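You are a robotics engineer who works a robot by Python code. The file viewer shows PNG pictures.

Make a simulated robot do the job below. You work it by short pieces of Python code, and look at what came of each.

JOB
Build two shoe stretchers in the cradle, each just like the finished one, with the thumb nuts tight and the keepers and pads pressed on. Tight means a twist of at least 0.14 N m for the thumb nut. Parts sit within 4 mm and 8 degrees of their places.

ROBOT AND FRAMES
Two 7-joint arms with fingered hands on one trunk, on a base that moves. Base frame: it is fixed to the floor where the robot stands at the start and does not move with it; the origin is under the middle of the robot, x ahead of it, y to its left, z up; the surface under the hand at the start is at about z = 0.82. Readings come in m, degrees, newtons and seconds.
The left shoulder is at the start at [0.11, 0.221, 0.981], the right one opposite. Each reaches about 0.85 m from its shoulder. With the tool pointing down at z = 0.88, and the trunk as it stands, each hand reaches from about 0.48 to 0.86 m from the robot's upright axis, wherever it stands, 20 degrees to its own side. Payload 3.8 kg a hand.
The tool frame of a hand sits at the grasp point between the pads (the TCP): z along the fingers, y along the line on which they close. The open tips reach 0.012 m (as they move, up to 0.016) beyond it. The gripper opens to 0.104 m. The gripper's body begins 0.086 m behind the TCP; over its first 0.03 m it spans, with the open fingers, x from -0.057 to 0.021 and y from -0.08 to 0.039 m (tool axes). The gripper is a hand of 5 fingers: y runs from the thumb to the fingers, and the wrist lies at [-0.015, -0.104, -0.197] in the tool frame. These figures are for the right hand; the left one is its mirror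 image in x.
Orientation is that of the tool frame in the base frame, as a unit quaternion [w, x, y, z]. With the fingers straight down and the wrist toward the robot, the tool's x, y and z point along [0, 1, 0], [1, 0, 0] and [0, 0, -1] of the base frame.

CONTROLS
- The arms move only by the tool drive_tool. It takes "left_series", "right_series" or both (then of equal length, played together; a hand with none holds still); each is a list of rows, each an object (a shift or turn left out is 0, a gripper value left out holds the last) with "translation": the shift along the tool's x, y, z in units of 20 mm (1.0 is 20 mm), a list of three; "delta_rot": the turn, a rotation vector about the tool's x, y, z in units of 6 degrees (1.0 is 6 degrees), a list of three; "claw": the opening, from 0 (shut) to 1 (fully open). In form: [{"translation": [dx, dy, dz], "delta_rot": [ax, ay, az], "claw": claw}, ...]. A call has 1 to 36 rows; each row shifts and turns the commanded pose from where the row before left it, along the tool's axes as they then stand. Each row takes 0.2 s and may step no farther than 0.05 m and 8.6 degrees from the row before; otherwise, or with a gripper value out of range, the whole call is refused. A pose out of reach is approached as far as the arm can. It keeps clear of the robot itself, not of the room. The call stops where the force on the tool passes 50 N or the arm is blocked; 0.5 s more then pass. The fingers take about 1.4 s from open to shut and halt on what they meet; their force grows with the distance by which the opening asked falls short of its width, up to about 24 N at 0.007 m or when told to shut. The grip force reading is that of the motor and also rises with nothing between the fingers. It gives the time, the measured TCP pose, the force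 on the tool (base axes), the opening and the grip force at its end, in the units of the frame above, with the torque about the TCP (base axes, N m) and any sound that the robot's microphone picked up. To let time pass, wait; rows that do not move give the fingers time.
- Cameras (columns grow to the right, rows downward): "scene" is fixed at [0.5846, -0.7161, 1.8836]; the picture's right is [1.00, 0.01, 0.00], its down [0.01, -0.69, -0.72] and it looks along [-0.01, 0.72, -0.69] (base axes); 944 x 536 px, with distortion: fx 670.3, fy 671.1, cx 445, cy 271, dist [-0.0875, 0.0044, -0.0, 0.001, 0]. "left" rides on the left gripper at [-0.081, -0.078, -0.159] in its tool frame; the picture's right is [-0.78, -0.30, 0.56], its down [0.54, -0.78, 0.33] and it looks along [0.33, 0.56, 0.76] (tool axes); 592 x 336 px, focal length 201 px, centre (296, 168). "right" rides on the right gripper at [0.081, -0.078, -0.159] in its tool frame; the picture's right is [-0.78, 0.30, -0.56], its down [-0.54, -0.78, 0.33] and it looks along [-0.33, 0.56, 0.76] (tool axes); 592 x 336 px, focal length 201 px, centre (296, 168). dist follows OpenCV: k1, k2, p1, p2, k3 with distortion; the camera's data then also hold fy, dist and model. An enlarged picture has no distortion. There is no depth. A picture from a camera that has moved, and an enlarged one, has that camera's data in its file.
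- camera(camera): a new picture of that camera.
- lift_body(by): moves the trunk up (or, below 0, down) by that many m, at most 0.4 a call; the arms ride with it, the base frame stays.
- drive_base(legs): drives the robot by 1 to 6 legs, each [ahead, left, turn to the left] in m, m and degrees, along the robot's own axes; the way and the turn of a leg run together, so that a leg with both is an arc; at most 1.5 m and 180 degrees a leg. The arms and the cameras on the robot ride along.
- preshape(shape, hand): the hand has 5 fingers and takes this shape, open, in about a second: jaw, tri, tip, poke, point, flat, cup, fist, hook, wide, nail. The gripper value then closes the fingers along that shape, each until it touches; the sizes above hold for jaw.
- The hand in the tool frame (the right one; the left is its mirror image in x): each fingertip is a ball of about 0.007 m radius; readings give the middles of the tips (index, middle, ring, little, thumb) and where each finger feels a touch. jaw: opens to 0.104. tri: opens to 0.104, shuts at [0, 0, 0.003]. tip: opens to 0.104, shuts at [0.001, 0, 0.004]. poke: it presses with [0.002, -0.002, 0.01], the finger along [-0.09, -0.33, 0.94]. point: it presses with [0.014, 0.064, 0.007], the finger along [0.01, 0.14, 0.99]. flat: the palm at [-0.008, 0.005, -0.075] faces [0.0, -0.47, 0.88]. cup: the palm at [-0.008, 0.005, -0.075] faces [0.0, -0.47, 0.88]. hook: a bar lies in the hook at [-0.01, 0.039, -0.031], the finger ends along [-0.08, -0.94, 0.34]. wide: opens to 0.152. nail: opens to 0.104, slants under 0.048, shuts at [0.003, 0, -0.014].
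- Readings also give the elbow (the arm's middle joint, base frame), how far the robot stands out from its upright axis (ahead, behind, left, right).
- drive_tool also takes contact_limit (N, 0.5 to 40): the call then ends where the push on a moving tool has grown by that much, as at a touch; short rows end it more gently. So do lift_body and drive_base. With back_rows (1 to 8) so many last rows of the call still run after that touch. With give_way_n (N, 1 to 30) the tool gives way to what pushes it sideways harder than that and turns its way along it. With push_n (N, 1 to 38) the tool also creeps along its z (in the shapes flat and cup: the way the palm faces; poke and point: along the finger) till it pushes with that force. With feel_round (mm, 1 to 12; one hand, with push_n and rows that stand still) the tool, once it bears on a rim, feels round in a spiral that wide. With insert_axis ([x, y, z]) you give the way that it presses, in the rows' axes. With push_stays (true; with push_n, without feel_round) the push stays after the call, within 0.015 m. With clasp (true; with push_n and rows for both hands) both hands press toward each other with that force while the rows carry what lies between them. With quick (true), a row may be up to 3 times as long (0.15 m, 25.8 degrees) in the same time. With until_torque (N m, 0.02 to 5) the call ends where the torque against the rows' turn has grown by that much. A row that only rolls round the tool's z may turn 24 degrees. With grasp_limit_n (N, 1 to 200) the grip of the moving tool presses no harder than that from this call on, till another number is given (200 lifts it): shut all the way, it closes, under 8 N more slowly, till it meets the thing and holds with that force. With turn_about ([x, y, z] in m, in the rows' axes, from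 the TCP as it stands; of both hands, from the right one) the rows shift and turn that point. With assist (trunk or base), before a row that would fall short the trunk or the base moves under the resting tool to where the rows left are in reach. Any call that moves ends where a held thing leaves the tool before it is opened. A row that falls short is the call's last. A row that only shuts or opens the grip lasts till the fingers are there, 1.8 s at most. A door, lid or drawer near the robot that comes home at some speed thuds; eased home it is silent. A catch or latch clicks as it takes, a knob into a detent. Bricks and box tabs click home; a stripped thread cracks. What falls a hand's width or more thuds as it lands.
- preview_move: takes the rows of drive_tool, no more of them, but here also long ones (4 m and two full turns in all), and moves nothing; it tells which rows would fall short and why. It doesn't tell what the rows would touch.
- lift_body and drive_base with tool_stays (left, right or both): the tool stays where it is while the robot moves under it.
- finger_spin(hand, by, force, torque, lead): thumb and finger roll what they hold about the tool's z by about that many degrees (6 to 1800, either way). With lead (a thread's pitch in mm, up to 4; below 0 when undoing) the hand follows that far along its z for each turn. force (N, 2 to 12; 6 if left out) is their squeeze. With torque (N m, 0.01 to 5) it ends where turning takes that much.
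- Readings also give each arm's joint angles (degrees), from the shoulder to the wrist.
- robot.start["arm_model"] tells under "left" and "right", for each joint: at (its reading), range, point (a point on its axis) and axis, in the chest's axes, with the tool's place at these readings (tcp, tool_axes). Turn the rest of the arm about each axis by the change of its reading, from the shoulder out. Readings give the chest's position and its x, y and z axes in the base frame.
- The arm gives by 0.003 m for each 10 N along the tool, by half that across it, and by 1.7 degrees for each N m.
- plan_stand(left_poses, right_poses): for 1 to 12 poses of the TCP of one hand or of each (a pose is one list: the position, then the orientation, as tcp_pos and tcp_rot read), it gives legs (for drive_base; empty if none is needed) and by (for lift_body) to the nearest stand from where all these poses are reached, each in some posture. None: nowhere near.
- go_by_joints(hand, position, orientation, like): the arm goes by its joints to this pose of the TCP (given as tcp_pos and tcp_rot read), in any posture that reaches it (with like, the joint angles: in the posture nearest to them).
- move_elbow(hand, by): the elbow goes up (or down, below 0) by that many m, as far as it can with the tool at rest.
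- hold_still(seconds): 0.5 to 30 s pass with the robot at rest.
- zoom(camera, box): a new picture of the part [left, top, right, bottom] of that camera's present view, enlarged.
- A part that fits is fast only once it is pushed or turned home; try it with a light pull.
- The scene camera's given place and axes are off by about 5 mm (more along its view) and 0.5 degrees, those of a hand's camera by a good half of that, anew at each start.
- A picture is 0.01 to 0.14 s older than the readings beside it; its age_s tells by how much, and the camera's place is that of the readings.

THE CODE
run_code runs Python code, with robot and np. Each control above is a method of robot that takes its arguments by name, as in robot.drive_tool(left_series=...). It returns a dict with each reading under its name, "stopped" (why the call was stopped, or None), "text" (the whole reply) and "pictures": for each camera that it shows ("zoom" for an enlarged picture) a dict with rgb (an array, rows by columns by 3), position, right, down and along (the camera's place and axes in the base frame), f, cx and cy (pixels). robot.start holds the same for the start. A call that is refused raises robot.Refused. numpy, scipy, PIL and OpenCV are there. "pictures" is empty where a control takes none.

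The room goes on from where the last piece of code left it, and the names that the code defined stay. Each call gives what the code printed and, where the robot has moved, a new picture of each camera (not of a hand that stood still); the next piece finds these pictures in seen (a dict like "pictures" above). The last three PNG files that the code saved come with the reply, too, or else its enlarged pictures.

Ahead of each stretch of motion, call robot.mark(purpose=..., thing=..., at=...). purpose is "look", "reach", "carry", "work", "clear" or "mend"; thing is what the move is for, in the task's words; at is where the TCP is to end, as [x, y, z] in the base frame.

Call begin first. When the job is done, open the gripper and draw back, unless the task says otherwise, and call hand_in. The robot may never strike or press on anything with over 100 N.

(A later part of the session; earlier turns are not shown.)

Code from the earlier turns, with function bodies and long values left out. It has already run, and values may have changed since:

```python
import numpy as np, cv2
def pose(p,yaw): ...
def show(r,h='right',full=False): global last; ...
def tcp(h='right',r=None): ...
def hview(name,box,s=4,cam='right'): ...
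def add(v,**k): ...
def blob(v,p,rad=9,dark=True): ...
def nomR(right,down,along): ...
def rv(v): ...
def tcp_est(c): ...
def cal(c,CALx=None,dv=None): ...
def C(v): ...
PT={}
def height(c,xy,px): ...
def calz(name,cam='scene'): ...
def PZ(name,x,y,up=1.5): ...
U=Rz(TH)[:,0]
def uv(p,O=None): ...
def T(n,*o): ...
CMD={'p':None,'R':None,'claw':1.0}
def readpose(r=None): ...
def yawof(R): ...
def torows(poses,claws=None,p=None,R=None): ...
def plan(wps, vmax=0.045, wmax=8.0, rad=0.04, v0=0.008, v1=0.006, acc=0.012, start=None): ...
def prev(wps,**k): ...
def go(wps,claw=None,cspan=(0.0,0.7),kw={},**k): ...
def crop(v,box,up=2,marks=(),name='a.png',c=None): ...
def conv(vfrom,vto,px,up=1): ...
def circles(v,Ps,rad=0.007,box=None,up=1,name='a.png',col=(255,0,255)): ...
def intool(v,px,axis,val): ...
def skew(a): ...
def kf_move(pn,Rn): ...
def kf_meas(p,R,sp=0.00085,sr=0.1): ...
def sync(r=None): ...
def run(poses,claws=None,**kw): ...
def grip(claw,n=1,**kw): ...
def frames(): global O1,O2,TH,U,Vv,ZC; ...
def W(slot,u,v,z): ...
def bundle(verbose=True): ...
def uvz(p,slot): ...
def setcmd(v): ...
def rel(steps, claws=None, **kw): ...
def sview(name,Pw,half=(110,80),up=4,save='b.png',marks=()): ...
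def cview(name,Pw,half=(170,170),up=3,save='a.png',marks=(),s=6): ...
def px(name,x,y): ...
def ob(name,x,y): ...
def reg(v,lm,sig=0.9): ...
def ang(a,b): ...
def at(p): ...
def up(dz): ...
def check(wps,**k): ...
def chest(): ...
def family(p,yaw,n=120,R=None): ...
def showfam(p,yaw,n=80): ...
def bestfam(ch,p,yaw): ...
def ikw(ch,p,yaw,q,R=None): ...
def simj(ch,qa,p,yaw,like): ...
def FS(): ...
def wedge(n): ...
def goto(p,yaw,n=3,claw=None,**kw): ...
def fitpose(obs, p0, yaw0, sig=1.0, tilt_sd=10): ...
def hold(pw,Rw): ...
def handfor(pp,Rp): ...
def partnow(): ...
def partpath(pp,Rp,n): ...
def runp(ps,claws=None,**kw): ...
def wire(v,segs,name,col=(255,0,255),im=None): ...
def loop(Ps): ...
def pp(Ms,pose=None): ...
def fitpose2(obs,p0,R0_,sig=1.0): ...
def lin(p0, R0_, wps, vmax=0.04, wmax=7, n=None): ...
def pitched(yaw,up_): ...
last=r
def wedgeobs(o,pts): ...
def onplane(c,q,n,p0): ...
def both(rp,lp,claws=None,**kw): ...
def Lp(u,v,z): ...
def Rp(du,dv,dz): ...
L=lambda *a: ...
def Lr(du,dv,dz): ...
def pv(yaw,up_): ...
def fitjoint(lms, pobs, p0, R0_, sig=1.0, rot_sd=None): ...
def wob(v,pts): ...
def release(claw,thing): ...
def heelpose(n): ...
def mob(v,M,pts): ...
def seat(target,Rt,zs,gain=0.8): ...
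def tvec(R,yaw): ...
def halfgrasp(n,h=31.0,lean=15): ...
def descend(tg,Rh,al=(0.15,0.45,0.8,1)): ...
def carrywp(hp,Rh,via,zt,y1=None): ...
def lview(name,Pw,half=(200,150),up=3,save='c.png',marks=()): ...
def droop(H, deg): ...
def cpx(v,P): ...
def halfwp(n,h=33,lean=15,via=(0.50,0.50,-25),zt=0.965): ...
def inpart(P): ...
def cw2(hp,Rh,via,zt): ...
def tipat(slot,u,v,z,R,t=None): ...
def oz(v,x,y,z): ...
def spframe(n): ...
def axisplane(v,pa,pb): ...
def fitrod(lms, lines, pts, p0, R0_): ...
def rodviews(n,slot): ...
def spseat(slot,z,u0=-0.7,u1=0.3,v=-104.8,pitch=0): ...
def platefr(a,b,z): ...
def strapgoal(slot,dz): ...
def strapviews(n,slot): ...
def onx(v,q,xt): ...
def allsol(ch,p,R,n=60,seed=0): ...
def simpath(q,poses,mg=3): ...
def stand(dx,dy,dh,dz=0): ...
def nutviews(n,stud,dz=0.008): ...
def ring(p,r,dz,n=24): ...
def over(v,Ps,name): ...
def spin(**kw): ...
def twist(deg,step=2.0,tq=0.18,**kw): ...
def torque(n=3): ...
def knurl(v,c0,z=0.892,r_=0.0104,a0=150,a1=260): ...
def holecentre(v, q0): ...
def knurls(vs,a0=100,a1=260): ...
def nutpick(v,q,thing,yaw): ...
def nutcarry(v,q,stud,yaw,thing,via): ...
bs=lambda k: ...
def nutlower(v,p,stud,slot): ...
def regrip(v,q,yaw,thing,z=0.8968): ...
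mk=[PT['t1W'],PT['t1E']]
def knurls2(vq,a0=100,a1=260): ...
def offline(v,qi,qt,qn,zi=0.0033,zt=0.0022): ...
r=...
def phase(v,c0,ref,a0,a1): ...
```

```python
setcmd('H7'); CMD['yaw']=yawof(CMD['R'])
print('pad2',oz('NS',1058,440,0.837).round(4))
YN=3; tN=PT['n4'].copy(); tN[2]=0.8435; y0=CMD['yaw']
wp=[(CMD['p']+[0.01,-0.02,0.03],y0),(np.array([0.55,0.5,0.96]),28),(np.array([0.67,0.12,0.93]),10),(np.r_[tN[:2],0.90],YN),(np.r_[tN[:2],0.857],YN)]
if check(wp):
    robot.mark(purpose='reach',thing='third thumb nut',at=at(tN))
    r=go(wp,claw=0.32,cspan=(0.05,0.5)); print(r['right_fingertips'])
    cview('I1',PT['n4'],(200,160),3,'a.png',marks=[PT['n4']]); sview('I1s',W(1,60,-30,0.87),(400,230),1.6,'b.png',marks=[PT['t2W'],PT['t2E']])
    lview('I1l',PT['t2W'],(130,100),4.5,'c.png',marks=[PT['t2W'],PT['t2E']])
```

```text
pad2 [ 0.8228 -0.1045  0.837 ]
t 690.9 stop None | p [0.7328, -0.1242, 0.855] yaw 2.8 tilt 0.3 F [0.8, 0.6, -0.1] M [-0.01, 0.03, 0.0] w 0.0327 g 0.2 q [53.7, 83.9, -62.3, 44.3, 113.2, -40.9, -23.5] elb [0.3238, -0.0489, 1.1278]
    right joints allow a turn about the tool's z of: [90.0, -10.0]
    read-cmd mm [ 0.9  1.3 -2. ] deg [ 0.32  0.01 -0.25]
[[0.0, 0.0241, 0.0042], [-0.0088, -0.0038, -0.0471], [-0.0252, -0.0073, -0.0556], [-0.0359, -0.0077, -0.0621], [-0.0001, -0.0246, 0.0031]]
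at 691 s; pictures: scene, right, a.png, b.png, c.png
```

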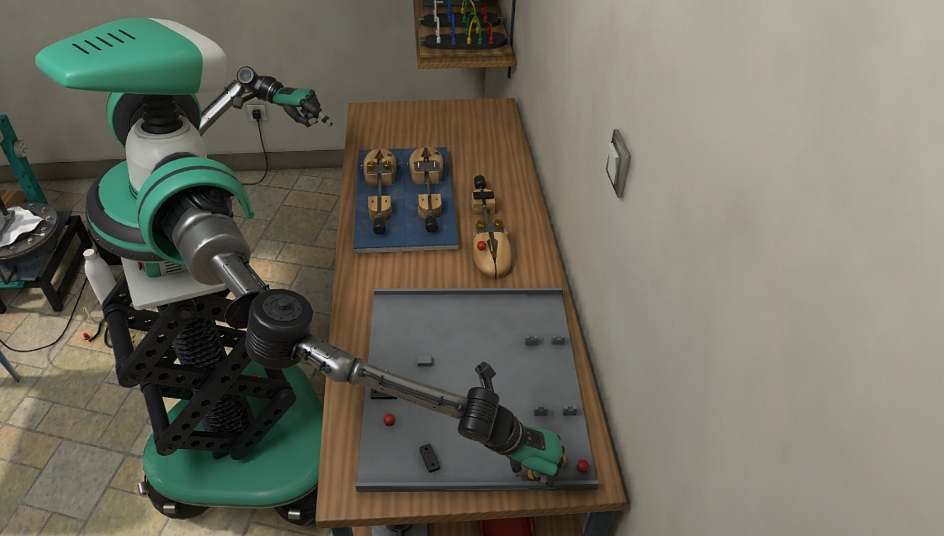

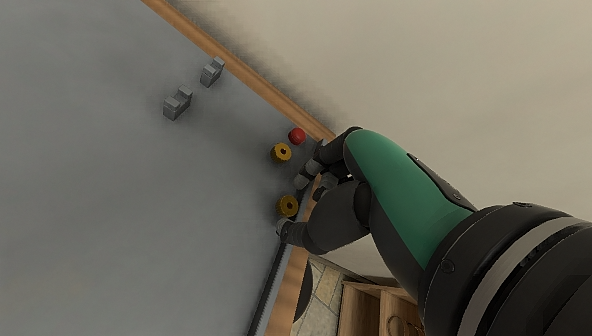

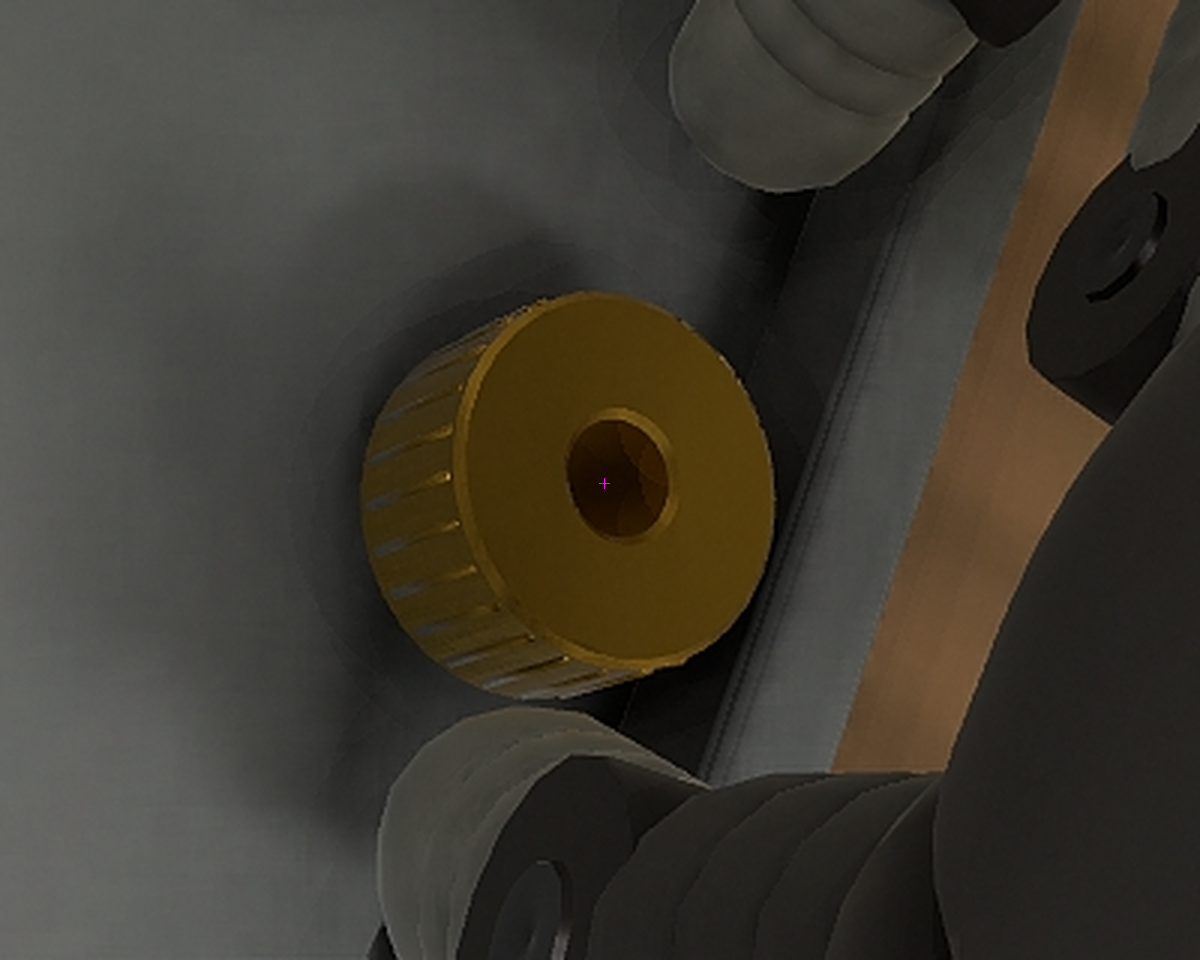

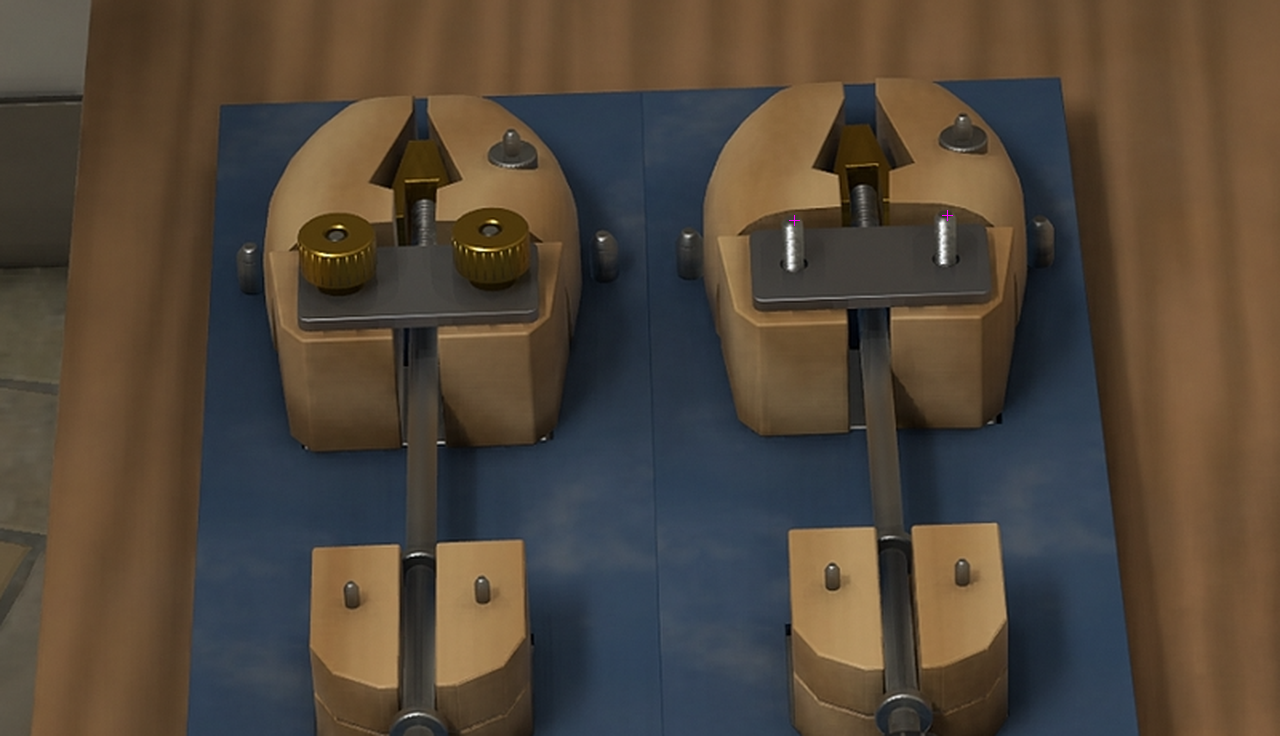

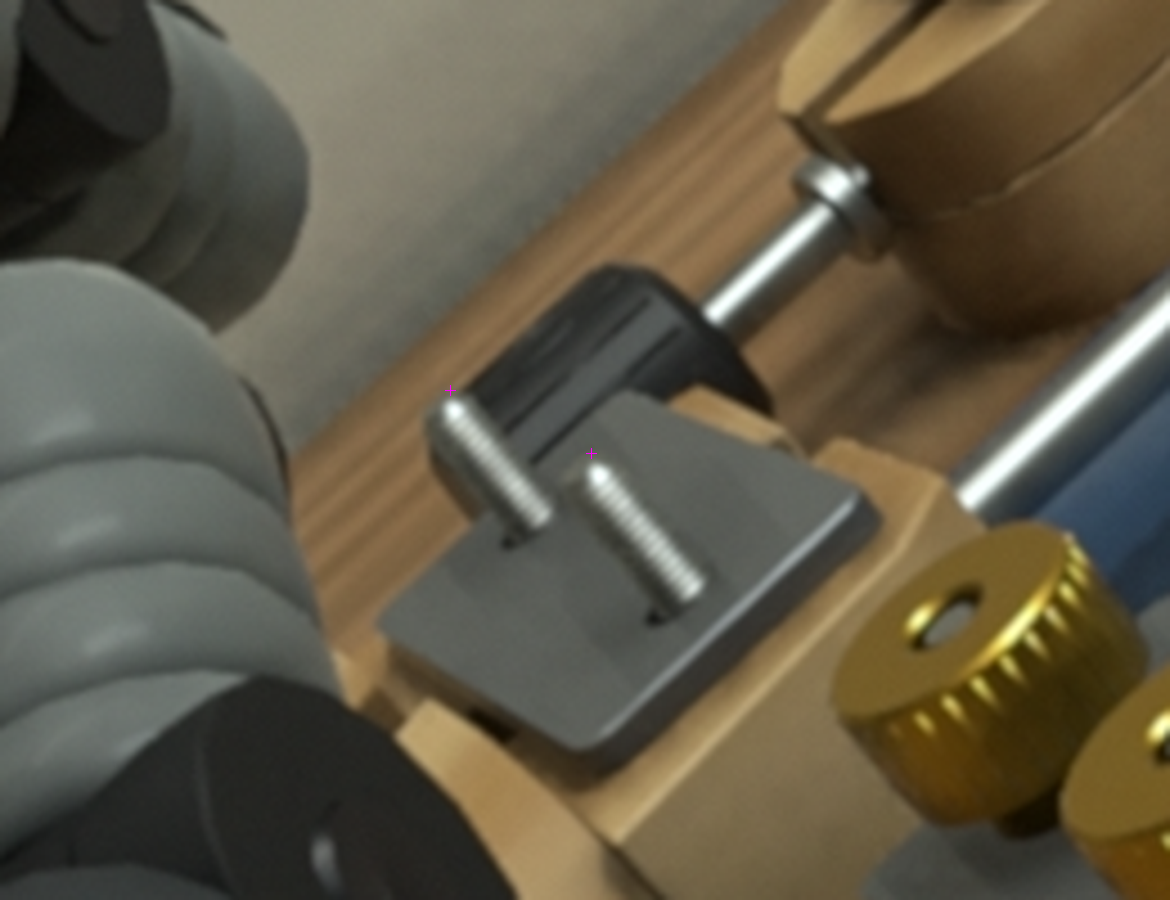

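```python
cview('P2',np.array([0.805,-0.099,0.84]),(200,160),3,'b.png',marks=[PT['n3']])
reg('I1l',[('t2W',px('I1l',584,471)),('t2E',px('I1l',443,409))])
for k,q in dict(s2SW=(857,488),s2NW=(590,750),s2NE=(383,625),s2SE=(630,392)).items(): PT[k]=oz('I1l',*q,ZC+0.0419); print(k,uvz(PT[k],2))
print(nutpick('I1',(623,476),'third thumb nut',YN))
```

```text
reg I1l [ 0.1 -0.9  0.5] [-0.03 -0.05 -0.1 ] res [ 0.1 -0.2  0.2 -0.4]
s2SW [-30.3 -16.2  41.9]
s2NW [-32.7  16.6  41.9]
s2NE [30.8 16.4 41.9]
s2SE [ 31.8 -16.9  41.9]
nut [ 0.7329 -0.1264  0.8439] shift [  0.5  -2.3 -10.8]
t 691.8 stop None | p [0.7327, -0.1273, 0.8425] yaw 3.4 tilt 0.3 F [-0.9, 0.3, 0.1] M [0.01, -0.03, -0.03] w 0.0327 g 0.0 q [52.9, 82.5, -62.2, 42.4, 114.4, -40.2, -25.8] elb [0.3275, -0.0438, 1.1214]
    right joints allow a turn about the tool's z of: [90.0, -10.0]
    read-cmd mm [-0.7 -0.4 -1.2] deg [-0.24 -0.09  0.4 ]
t 693.5 stop None | p [0.7327, -0.1275, 0.8423] yaw 3.4 tilt 0.3 F [0.2, 0.4, 0.0] M [-0.02, 0.0, 0.03] w 0.0147 g 8.0 q [52.9, 82.5, -62.2, 42.3, 114.4, -40.2, -25.8] elb [0.3275, -0.0438, 1.1214]
    left_mean force: [-0.02, -0.06, 0.13]
    right_mean force: [-0.44, -0.15, 0.12]
    right_touch: [[-0.0002, 0.0106, 0.0044], -, -, -, [0.0001, -0.0092, 0.0025]]
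    right joints allow a turn about the tool's z of: [90.0, -10.0]
    tips [0.0011, 0.0147, 0.0036] [-0.0011, -0.0151, 0.0037]
True
at 694 s; pictures: scene, right, b.png, a.png
```

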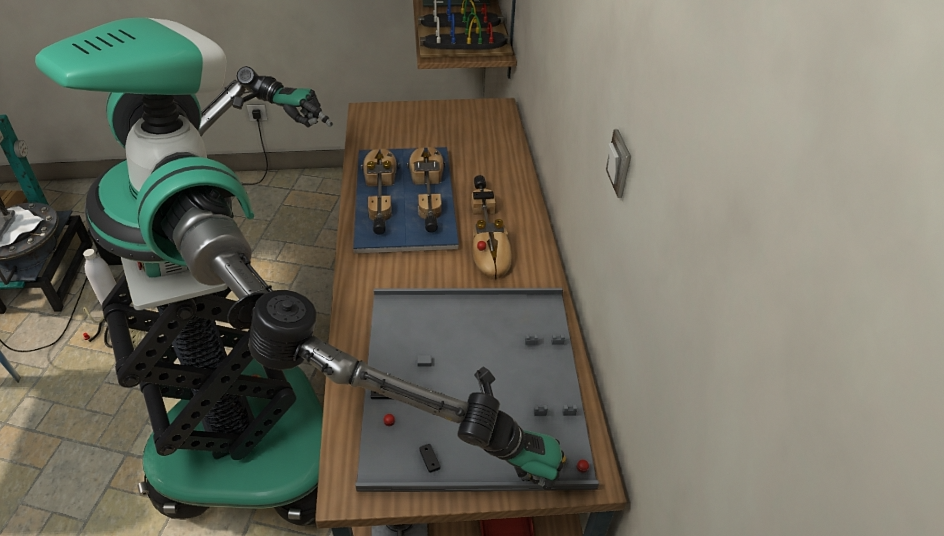

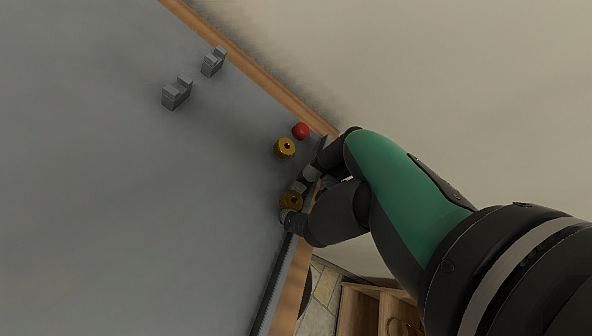

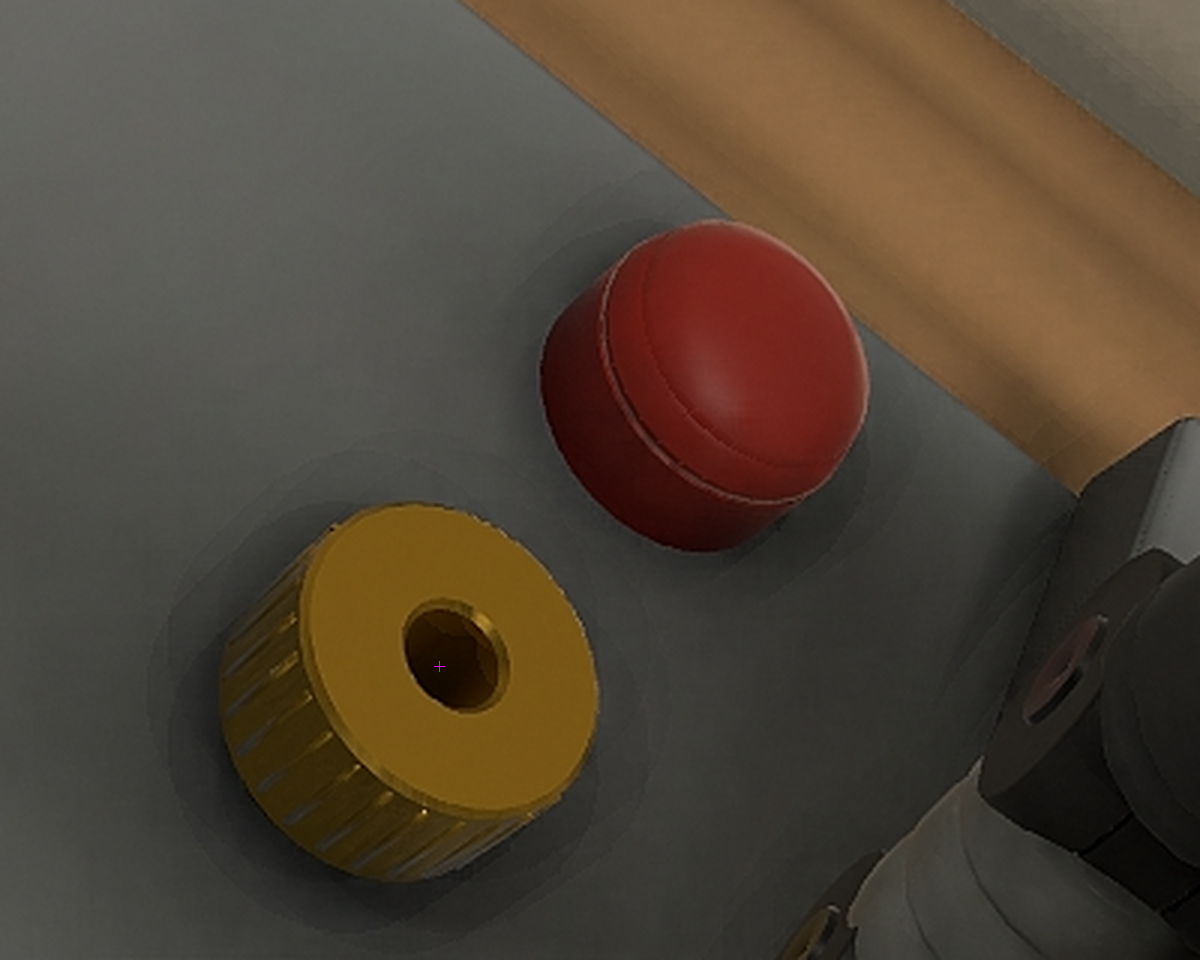

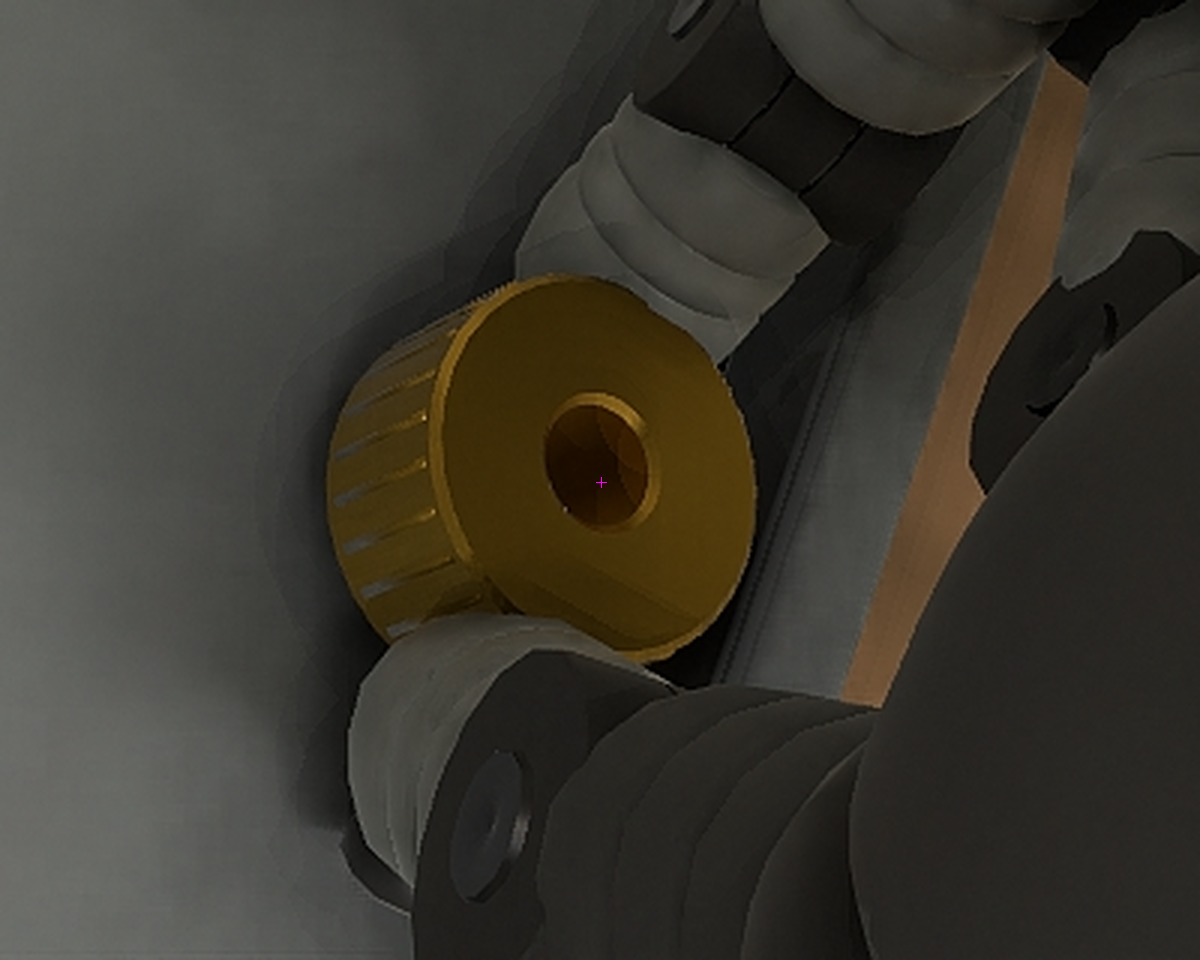

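```python
r=nutcarry('I1g',(602,462),'t2W',55,'third thumb nut',[(0.65,0.2,0.94,25),(0.54,0.6,0.955,52)])
if r: nutviews('I2','t2W')
```

```text
in tool [ 1.2  1.5 -0.8]
t 699.5 stop None | p [0.5041, 0.7397, 0.9204] yaw 55.0 tilt 0.3 F [0.1, -0.1, -0.6] M [0.04, 0.01, 0.0] w 0.0134 g 7.9 q [80.2, 3.2, -68.4, 61.0, 47.5, -65.5, 29.3] elb [0.3827, 0.3263, 1.0802]
    right_touch: [[0.0003, 0.0113, 0.0029], -, -, -, [-0.0008, -0.009, 0.003]]
    right joints allow a turn about the tool's z of: [60.0, -50.0]
    read-cmd mm [2.3 0.3 1.2] deg [ 0.18  0.18 -0.02]
[[-0.0006, 0.0144, 0.0043], [-0.0077, -0.0034, -0.0588], [-0.0251, -0.0042, -0.0662], [-0.0358, -0.0049, -0.0707], [-0.0011, -0.0151, 0.0037]]
at 700 s; pictures: scene, right, a.png, b.png, c.png
```

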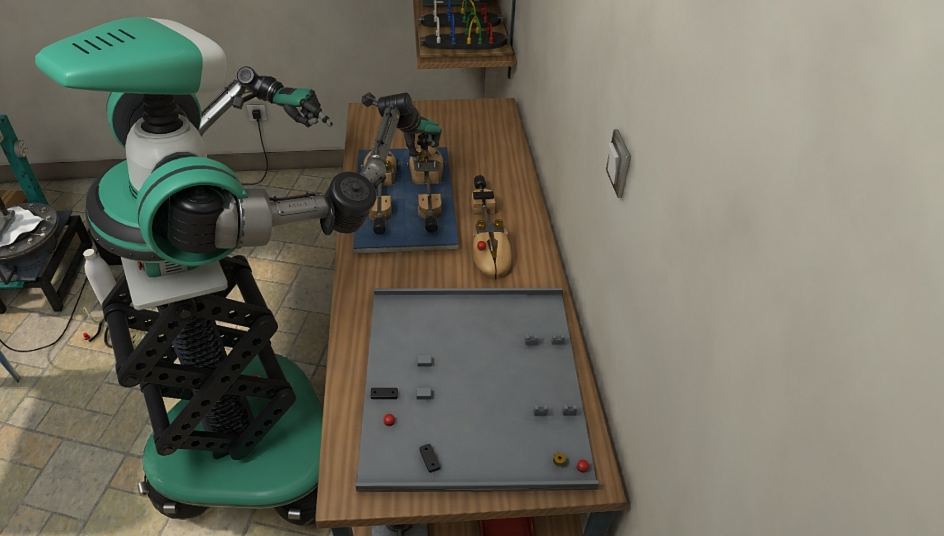

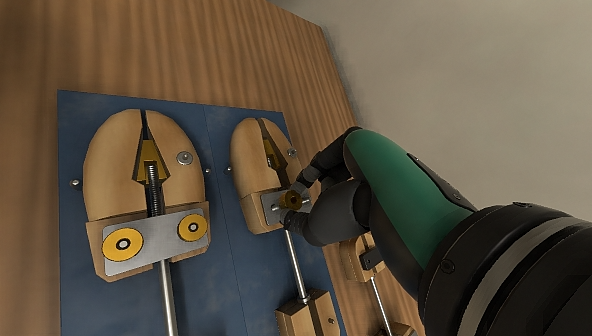

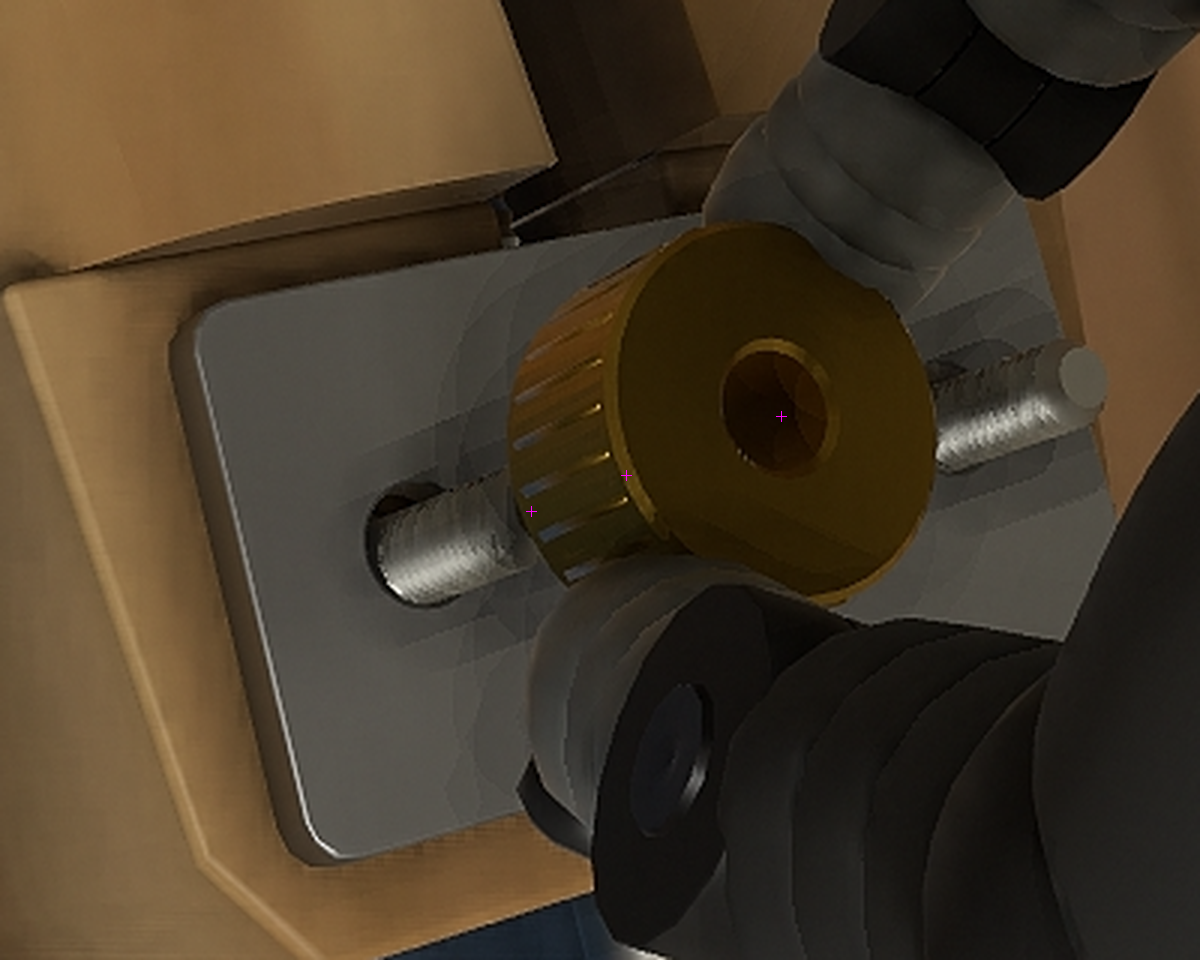

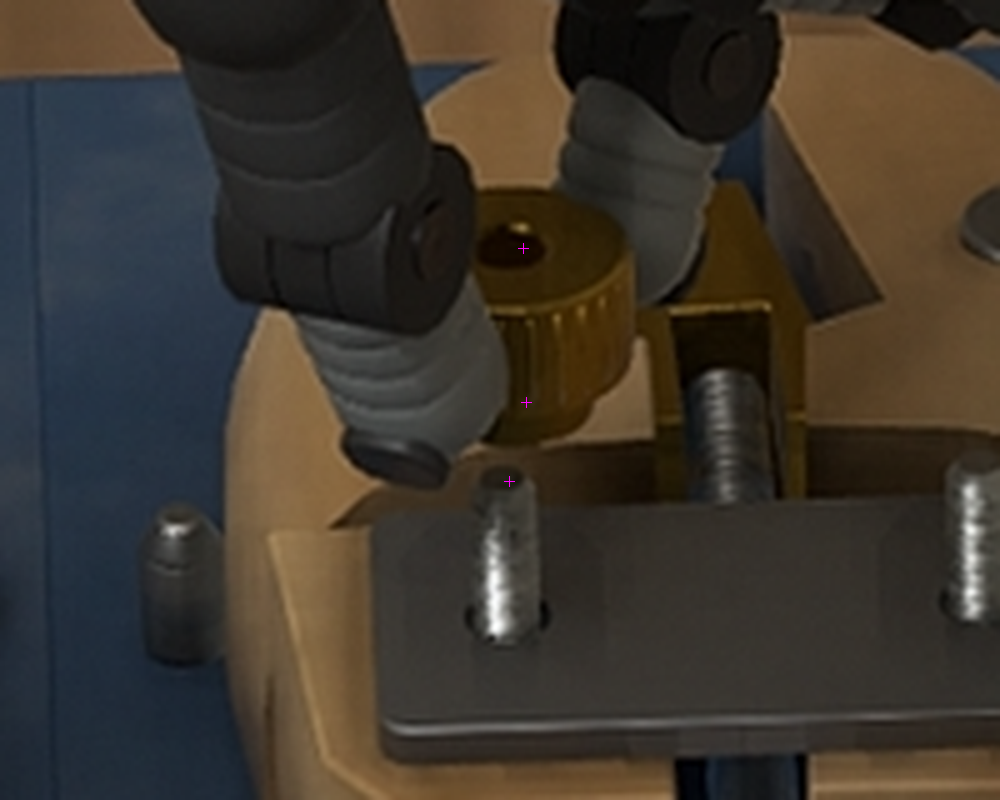

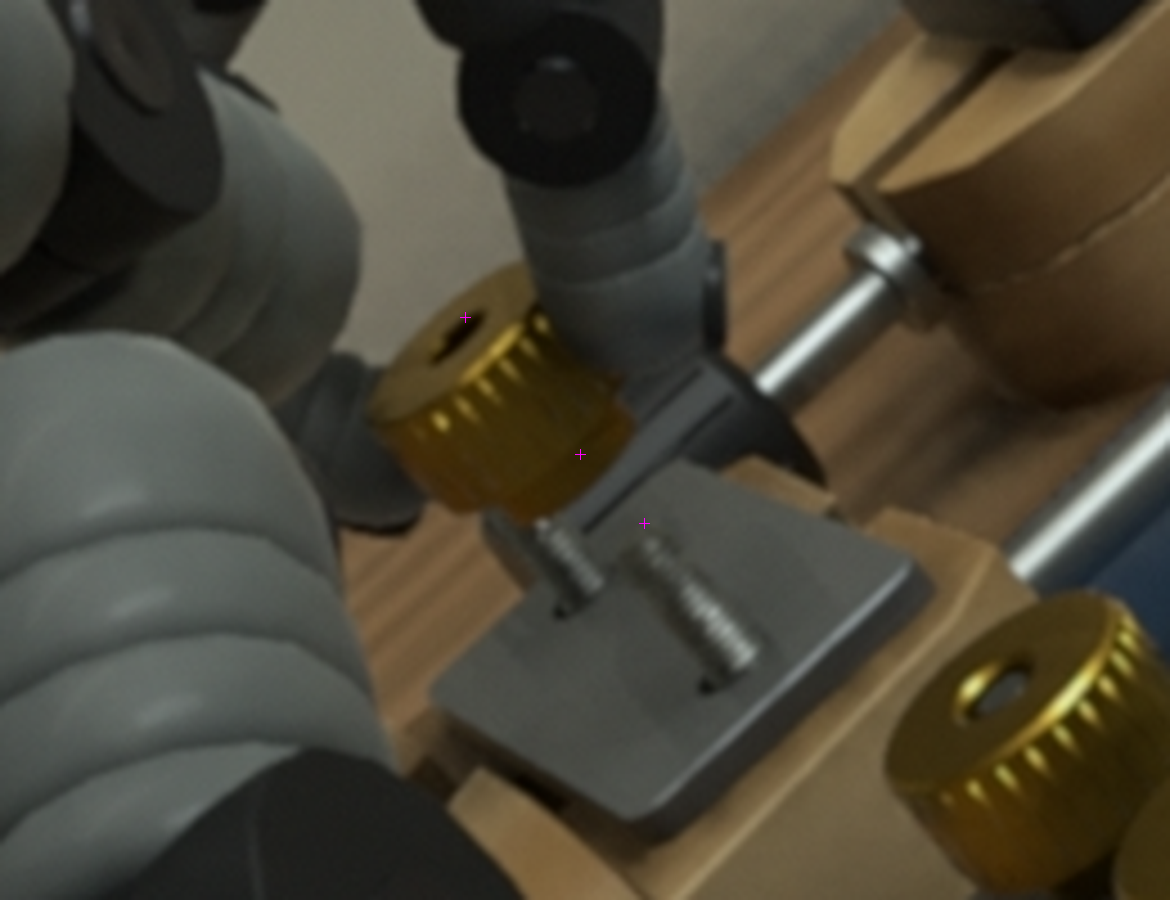

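```python
for k,q in (('t2W',(502,478)),('t2E',(972,462))):
    s=uvz(oz('I2s',*q,0.897),2); o=uvz(PT[k],2); print(k,s,o); PT[k]=W(2,s[0],o[1],0.897)
p0,R0_=partnow()
lms=[('I2',bs('t2W'),(421,553)),('I2','t2E',(1082,376)),('I2l','s2SW',(910,559)),('I2l','s2NW',(641,819)),('I2l','s2NE',(434,693))]
pobs=[('I2',(0,0,0),(780,407)),('I2s',(0,0,0),(512,246)),('I2l',(0,0,0),(457,336))]
p,R=fitjoint(lms,pobs,p0,R0_,rot_sd=1); print(uvz(p,2),uvz(PT['t2W'],2))
Ps=ring(p,10.4,-0.5)+ring(p,10.4,-11.5)+ring(p,7.2,-16)+ring(PT['t2W'],3,-15,10)
over('I2',Ps,'a.png'); over('I2s',Ps,'b.png')
```

```text
t2W [-22.2   0.1  57.1] [-21.6  -0.3  57.1]
t2E [19.1  0.2 57.1] [20.5 -0.4 57.1]
res [0.4 1.6 0.8 0.3 0.  0.6 1.  0.7] sd [0.3 0.2 0.3] [1. 1. 1.] dv [array([-0.9, -0.2, -1.1]), array([ 0.1, -0.9,  0.3])] rot [ 0.1  0.1 -4.3]
[-21.2   0.1  81. ] [-22.2  -0.3  57.1]
at 700 s; pictures: a.png, b.png
```

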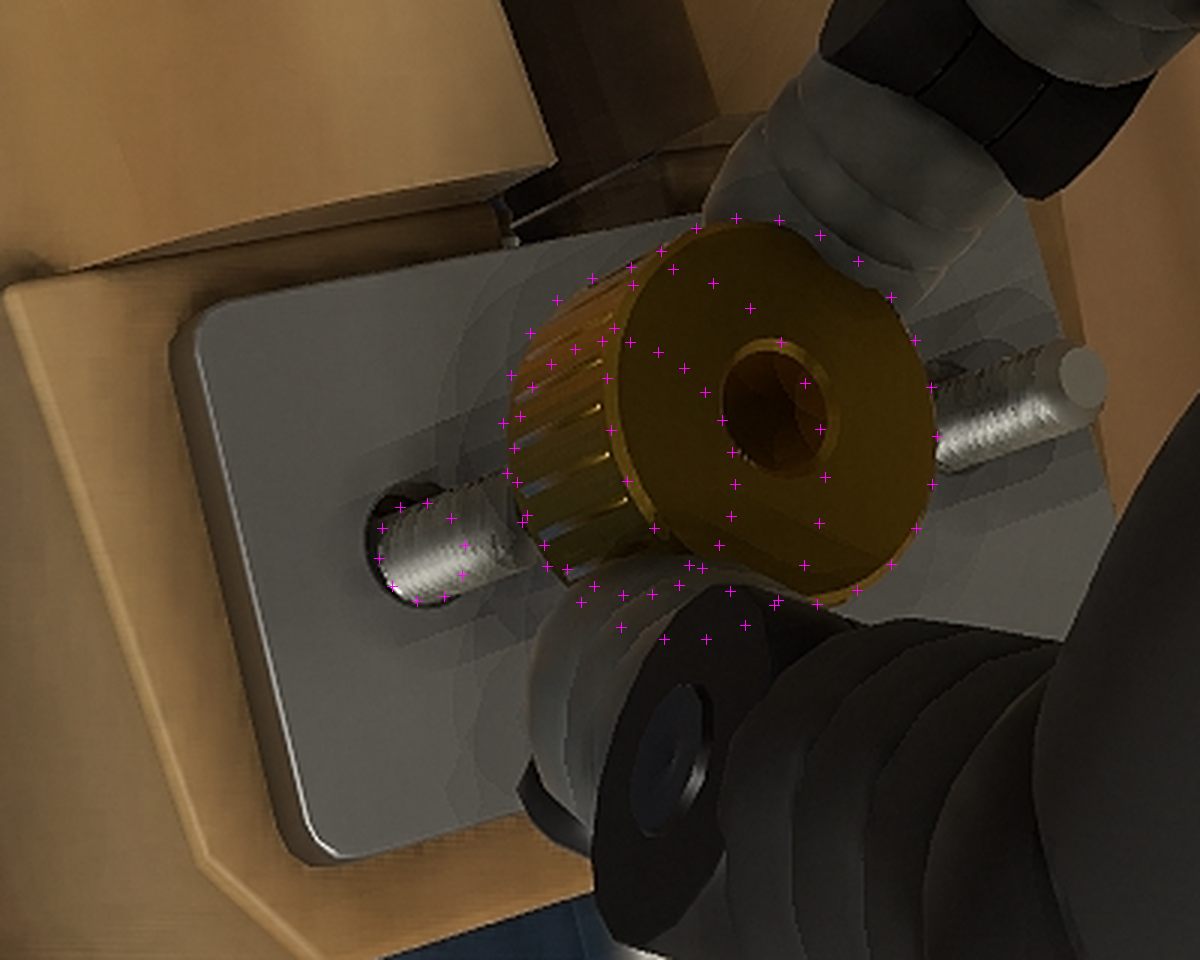

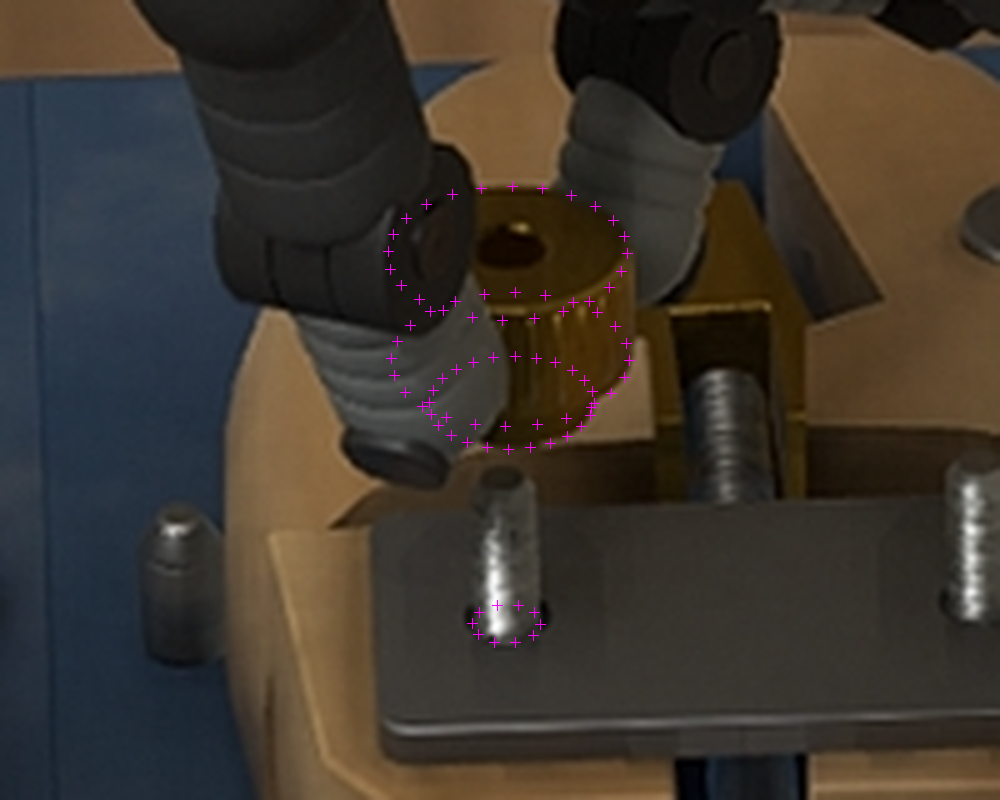

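```python
r=nutlower('I2',p+U*0.0003,'t2W',2); nutviews('I3','t2W')
```

```text
t 701.9 stop None | p [0.5029, 0.74, 0.8992] yaw 55.0 tilt 0.4 F [0.6, -0.2, 2.6] M [-0.04, -0.02, 0.01] w 0.013 g 8.3 q [79.3, 3.4, -70.8, 60.4, 47.6, -62.8, 30.2] elb [0.3808, 0.3261, 1.0772]
    right_touch: [[0.0005, 0.0104, 0.004], -, -, -, [0.0, -0.0086, 0.0035]]
    right joints allow a turn about the tool's z of: [60.0, -50.0]
    read-cmd mm [0.7 0.6 2.2] deg [ 0.19 -0.16  0.04]
nut top [-22.   -0.2  59.7]
at 702 s; pictures: scene, right, a.png, b.png, c.png
```

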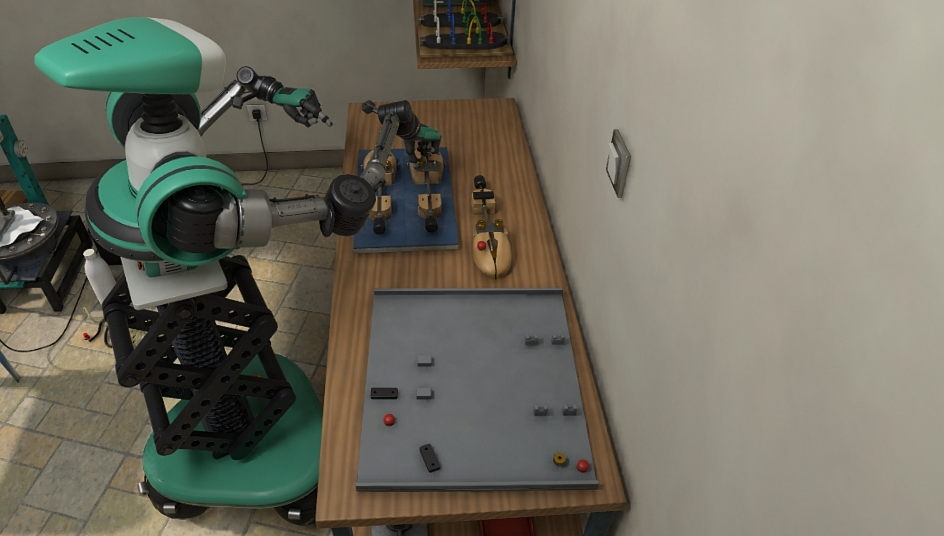

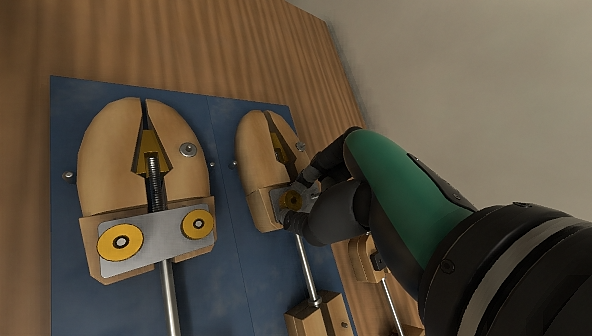

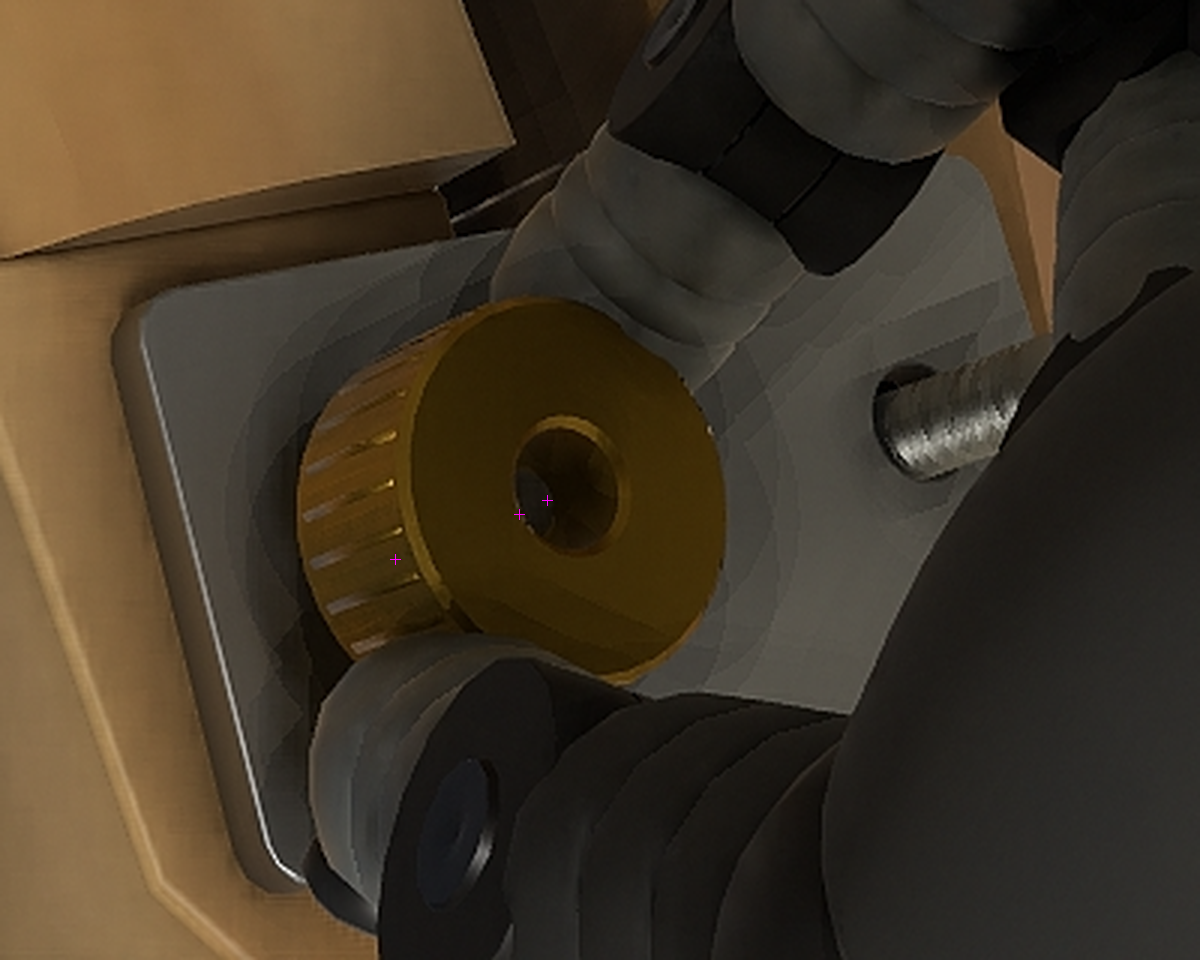

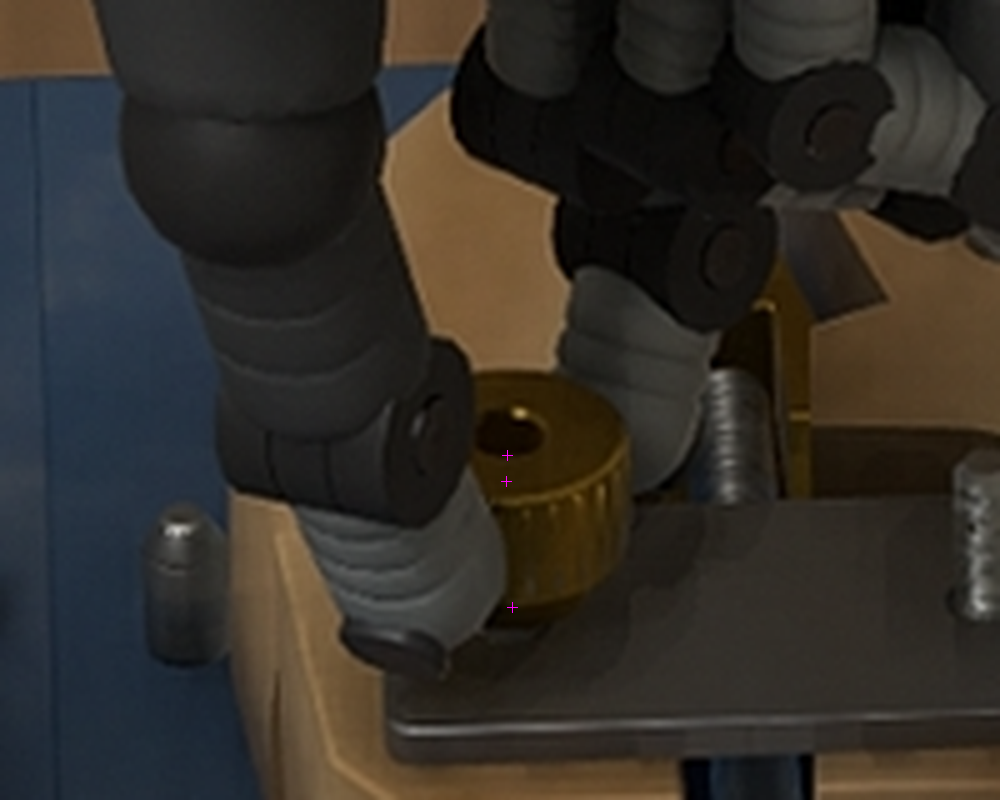

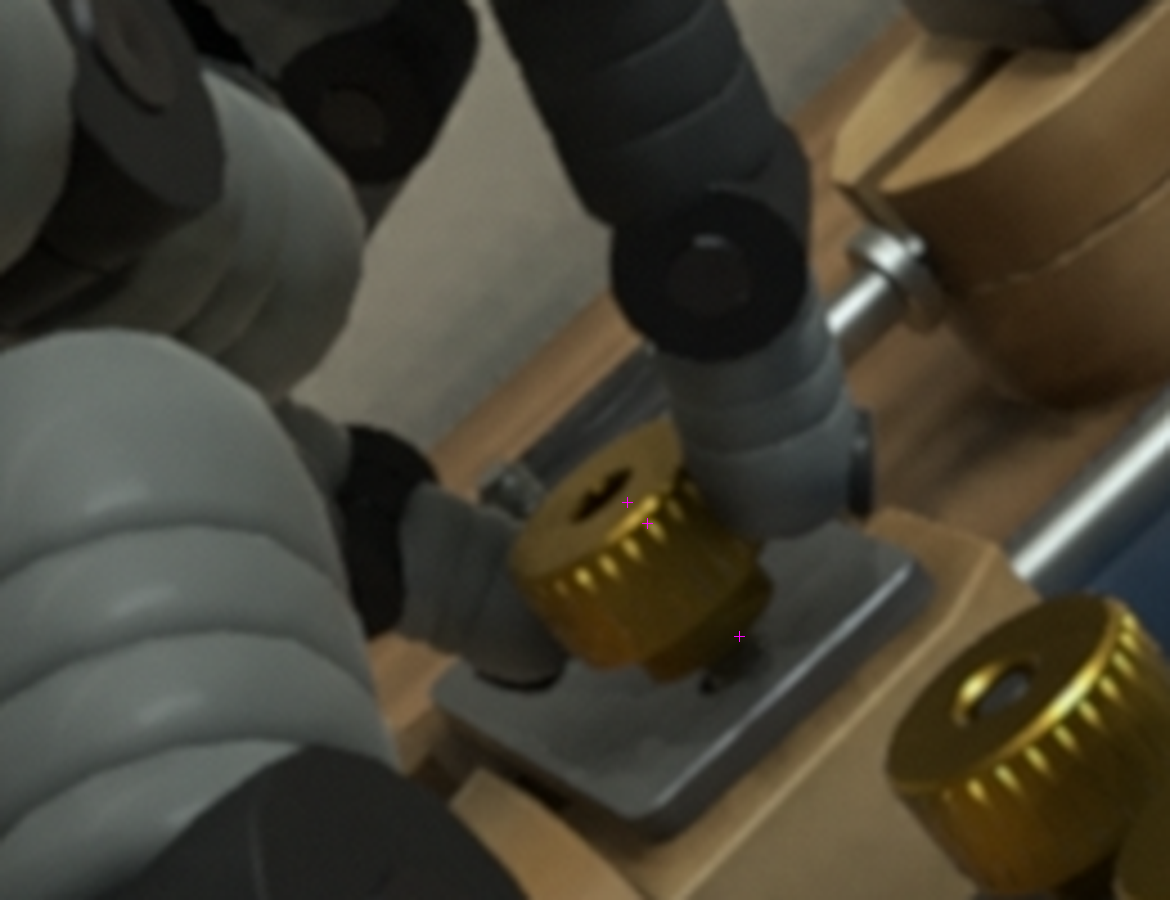

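```python
robot.mark(purpose='work',thing='third thumb nut',at=at(CMD['p']-[0,0,0.003]))
r=spin(by=950,force=6,lead=1.0)
nutviews('I4','t2W')
```

```text
t 743.8 stop None | p [0.5025, 0.7405, 0.8956] yaw 55.0 tilt 0.4 F [-0.2, 0.2, 0.8] M [-0.02, 0.01, 0.0] w 0.0203 g 0.0 q [79.0, 3.4, -70.9, 60.3, 47.4, -62.5, 30.3] elb [0.382, 0.3256, 1.0747]
    fingers rolled: 947.0
    strokes: 21
   tips [0.0049, 0.019, 0.0053] [-0.0034, -0.019, 0.0045]
at 744 s; pictures: scene, right, a.png, b.png, c.png
```

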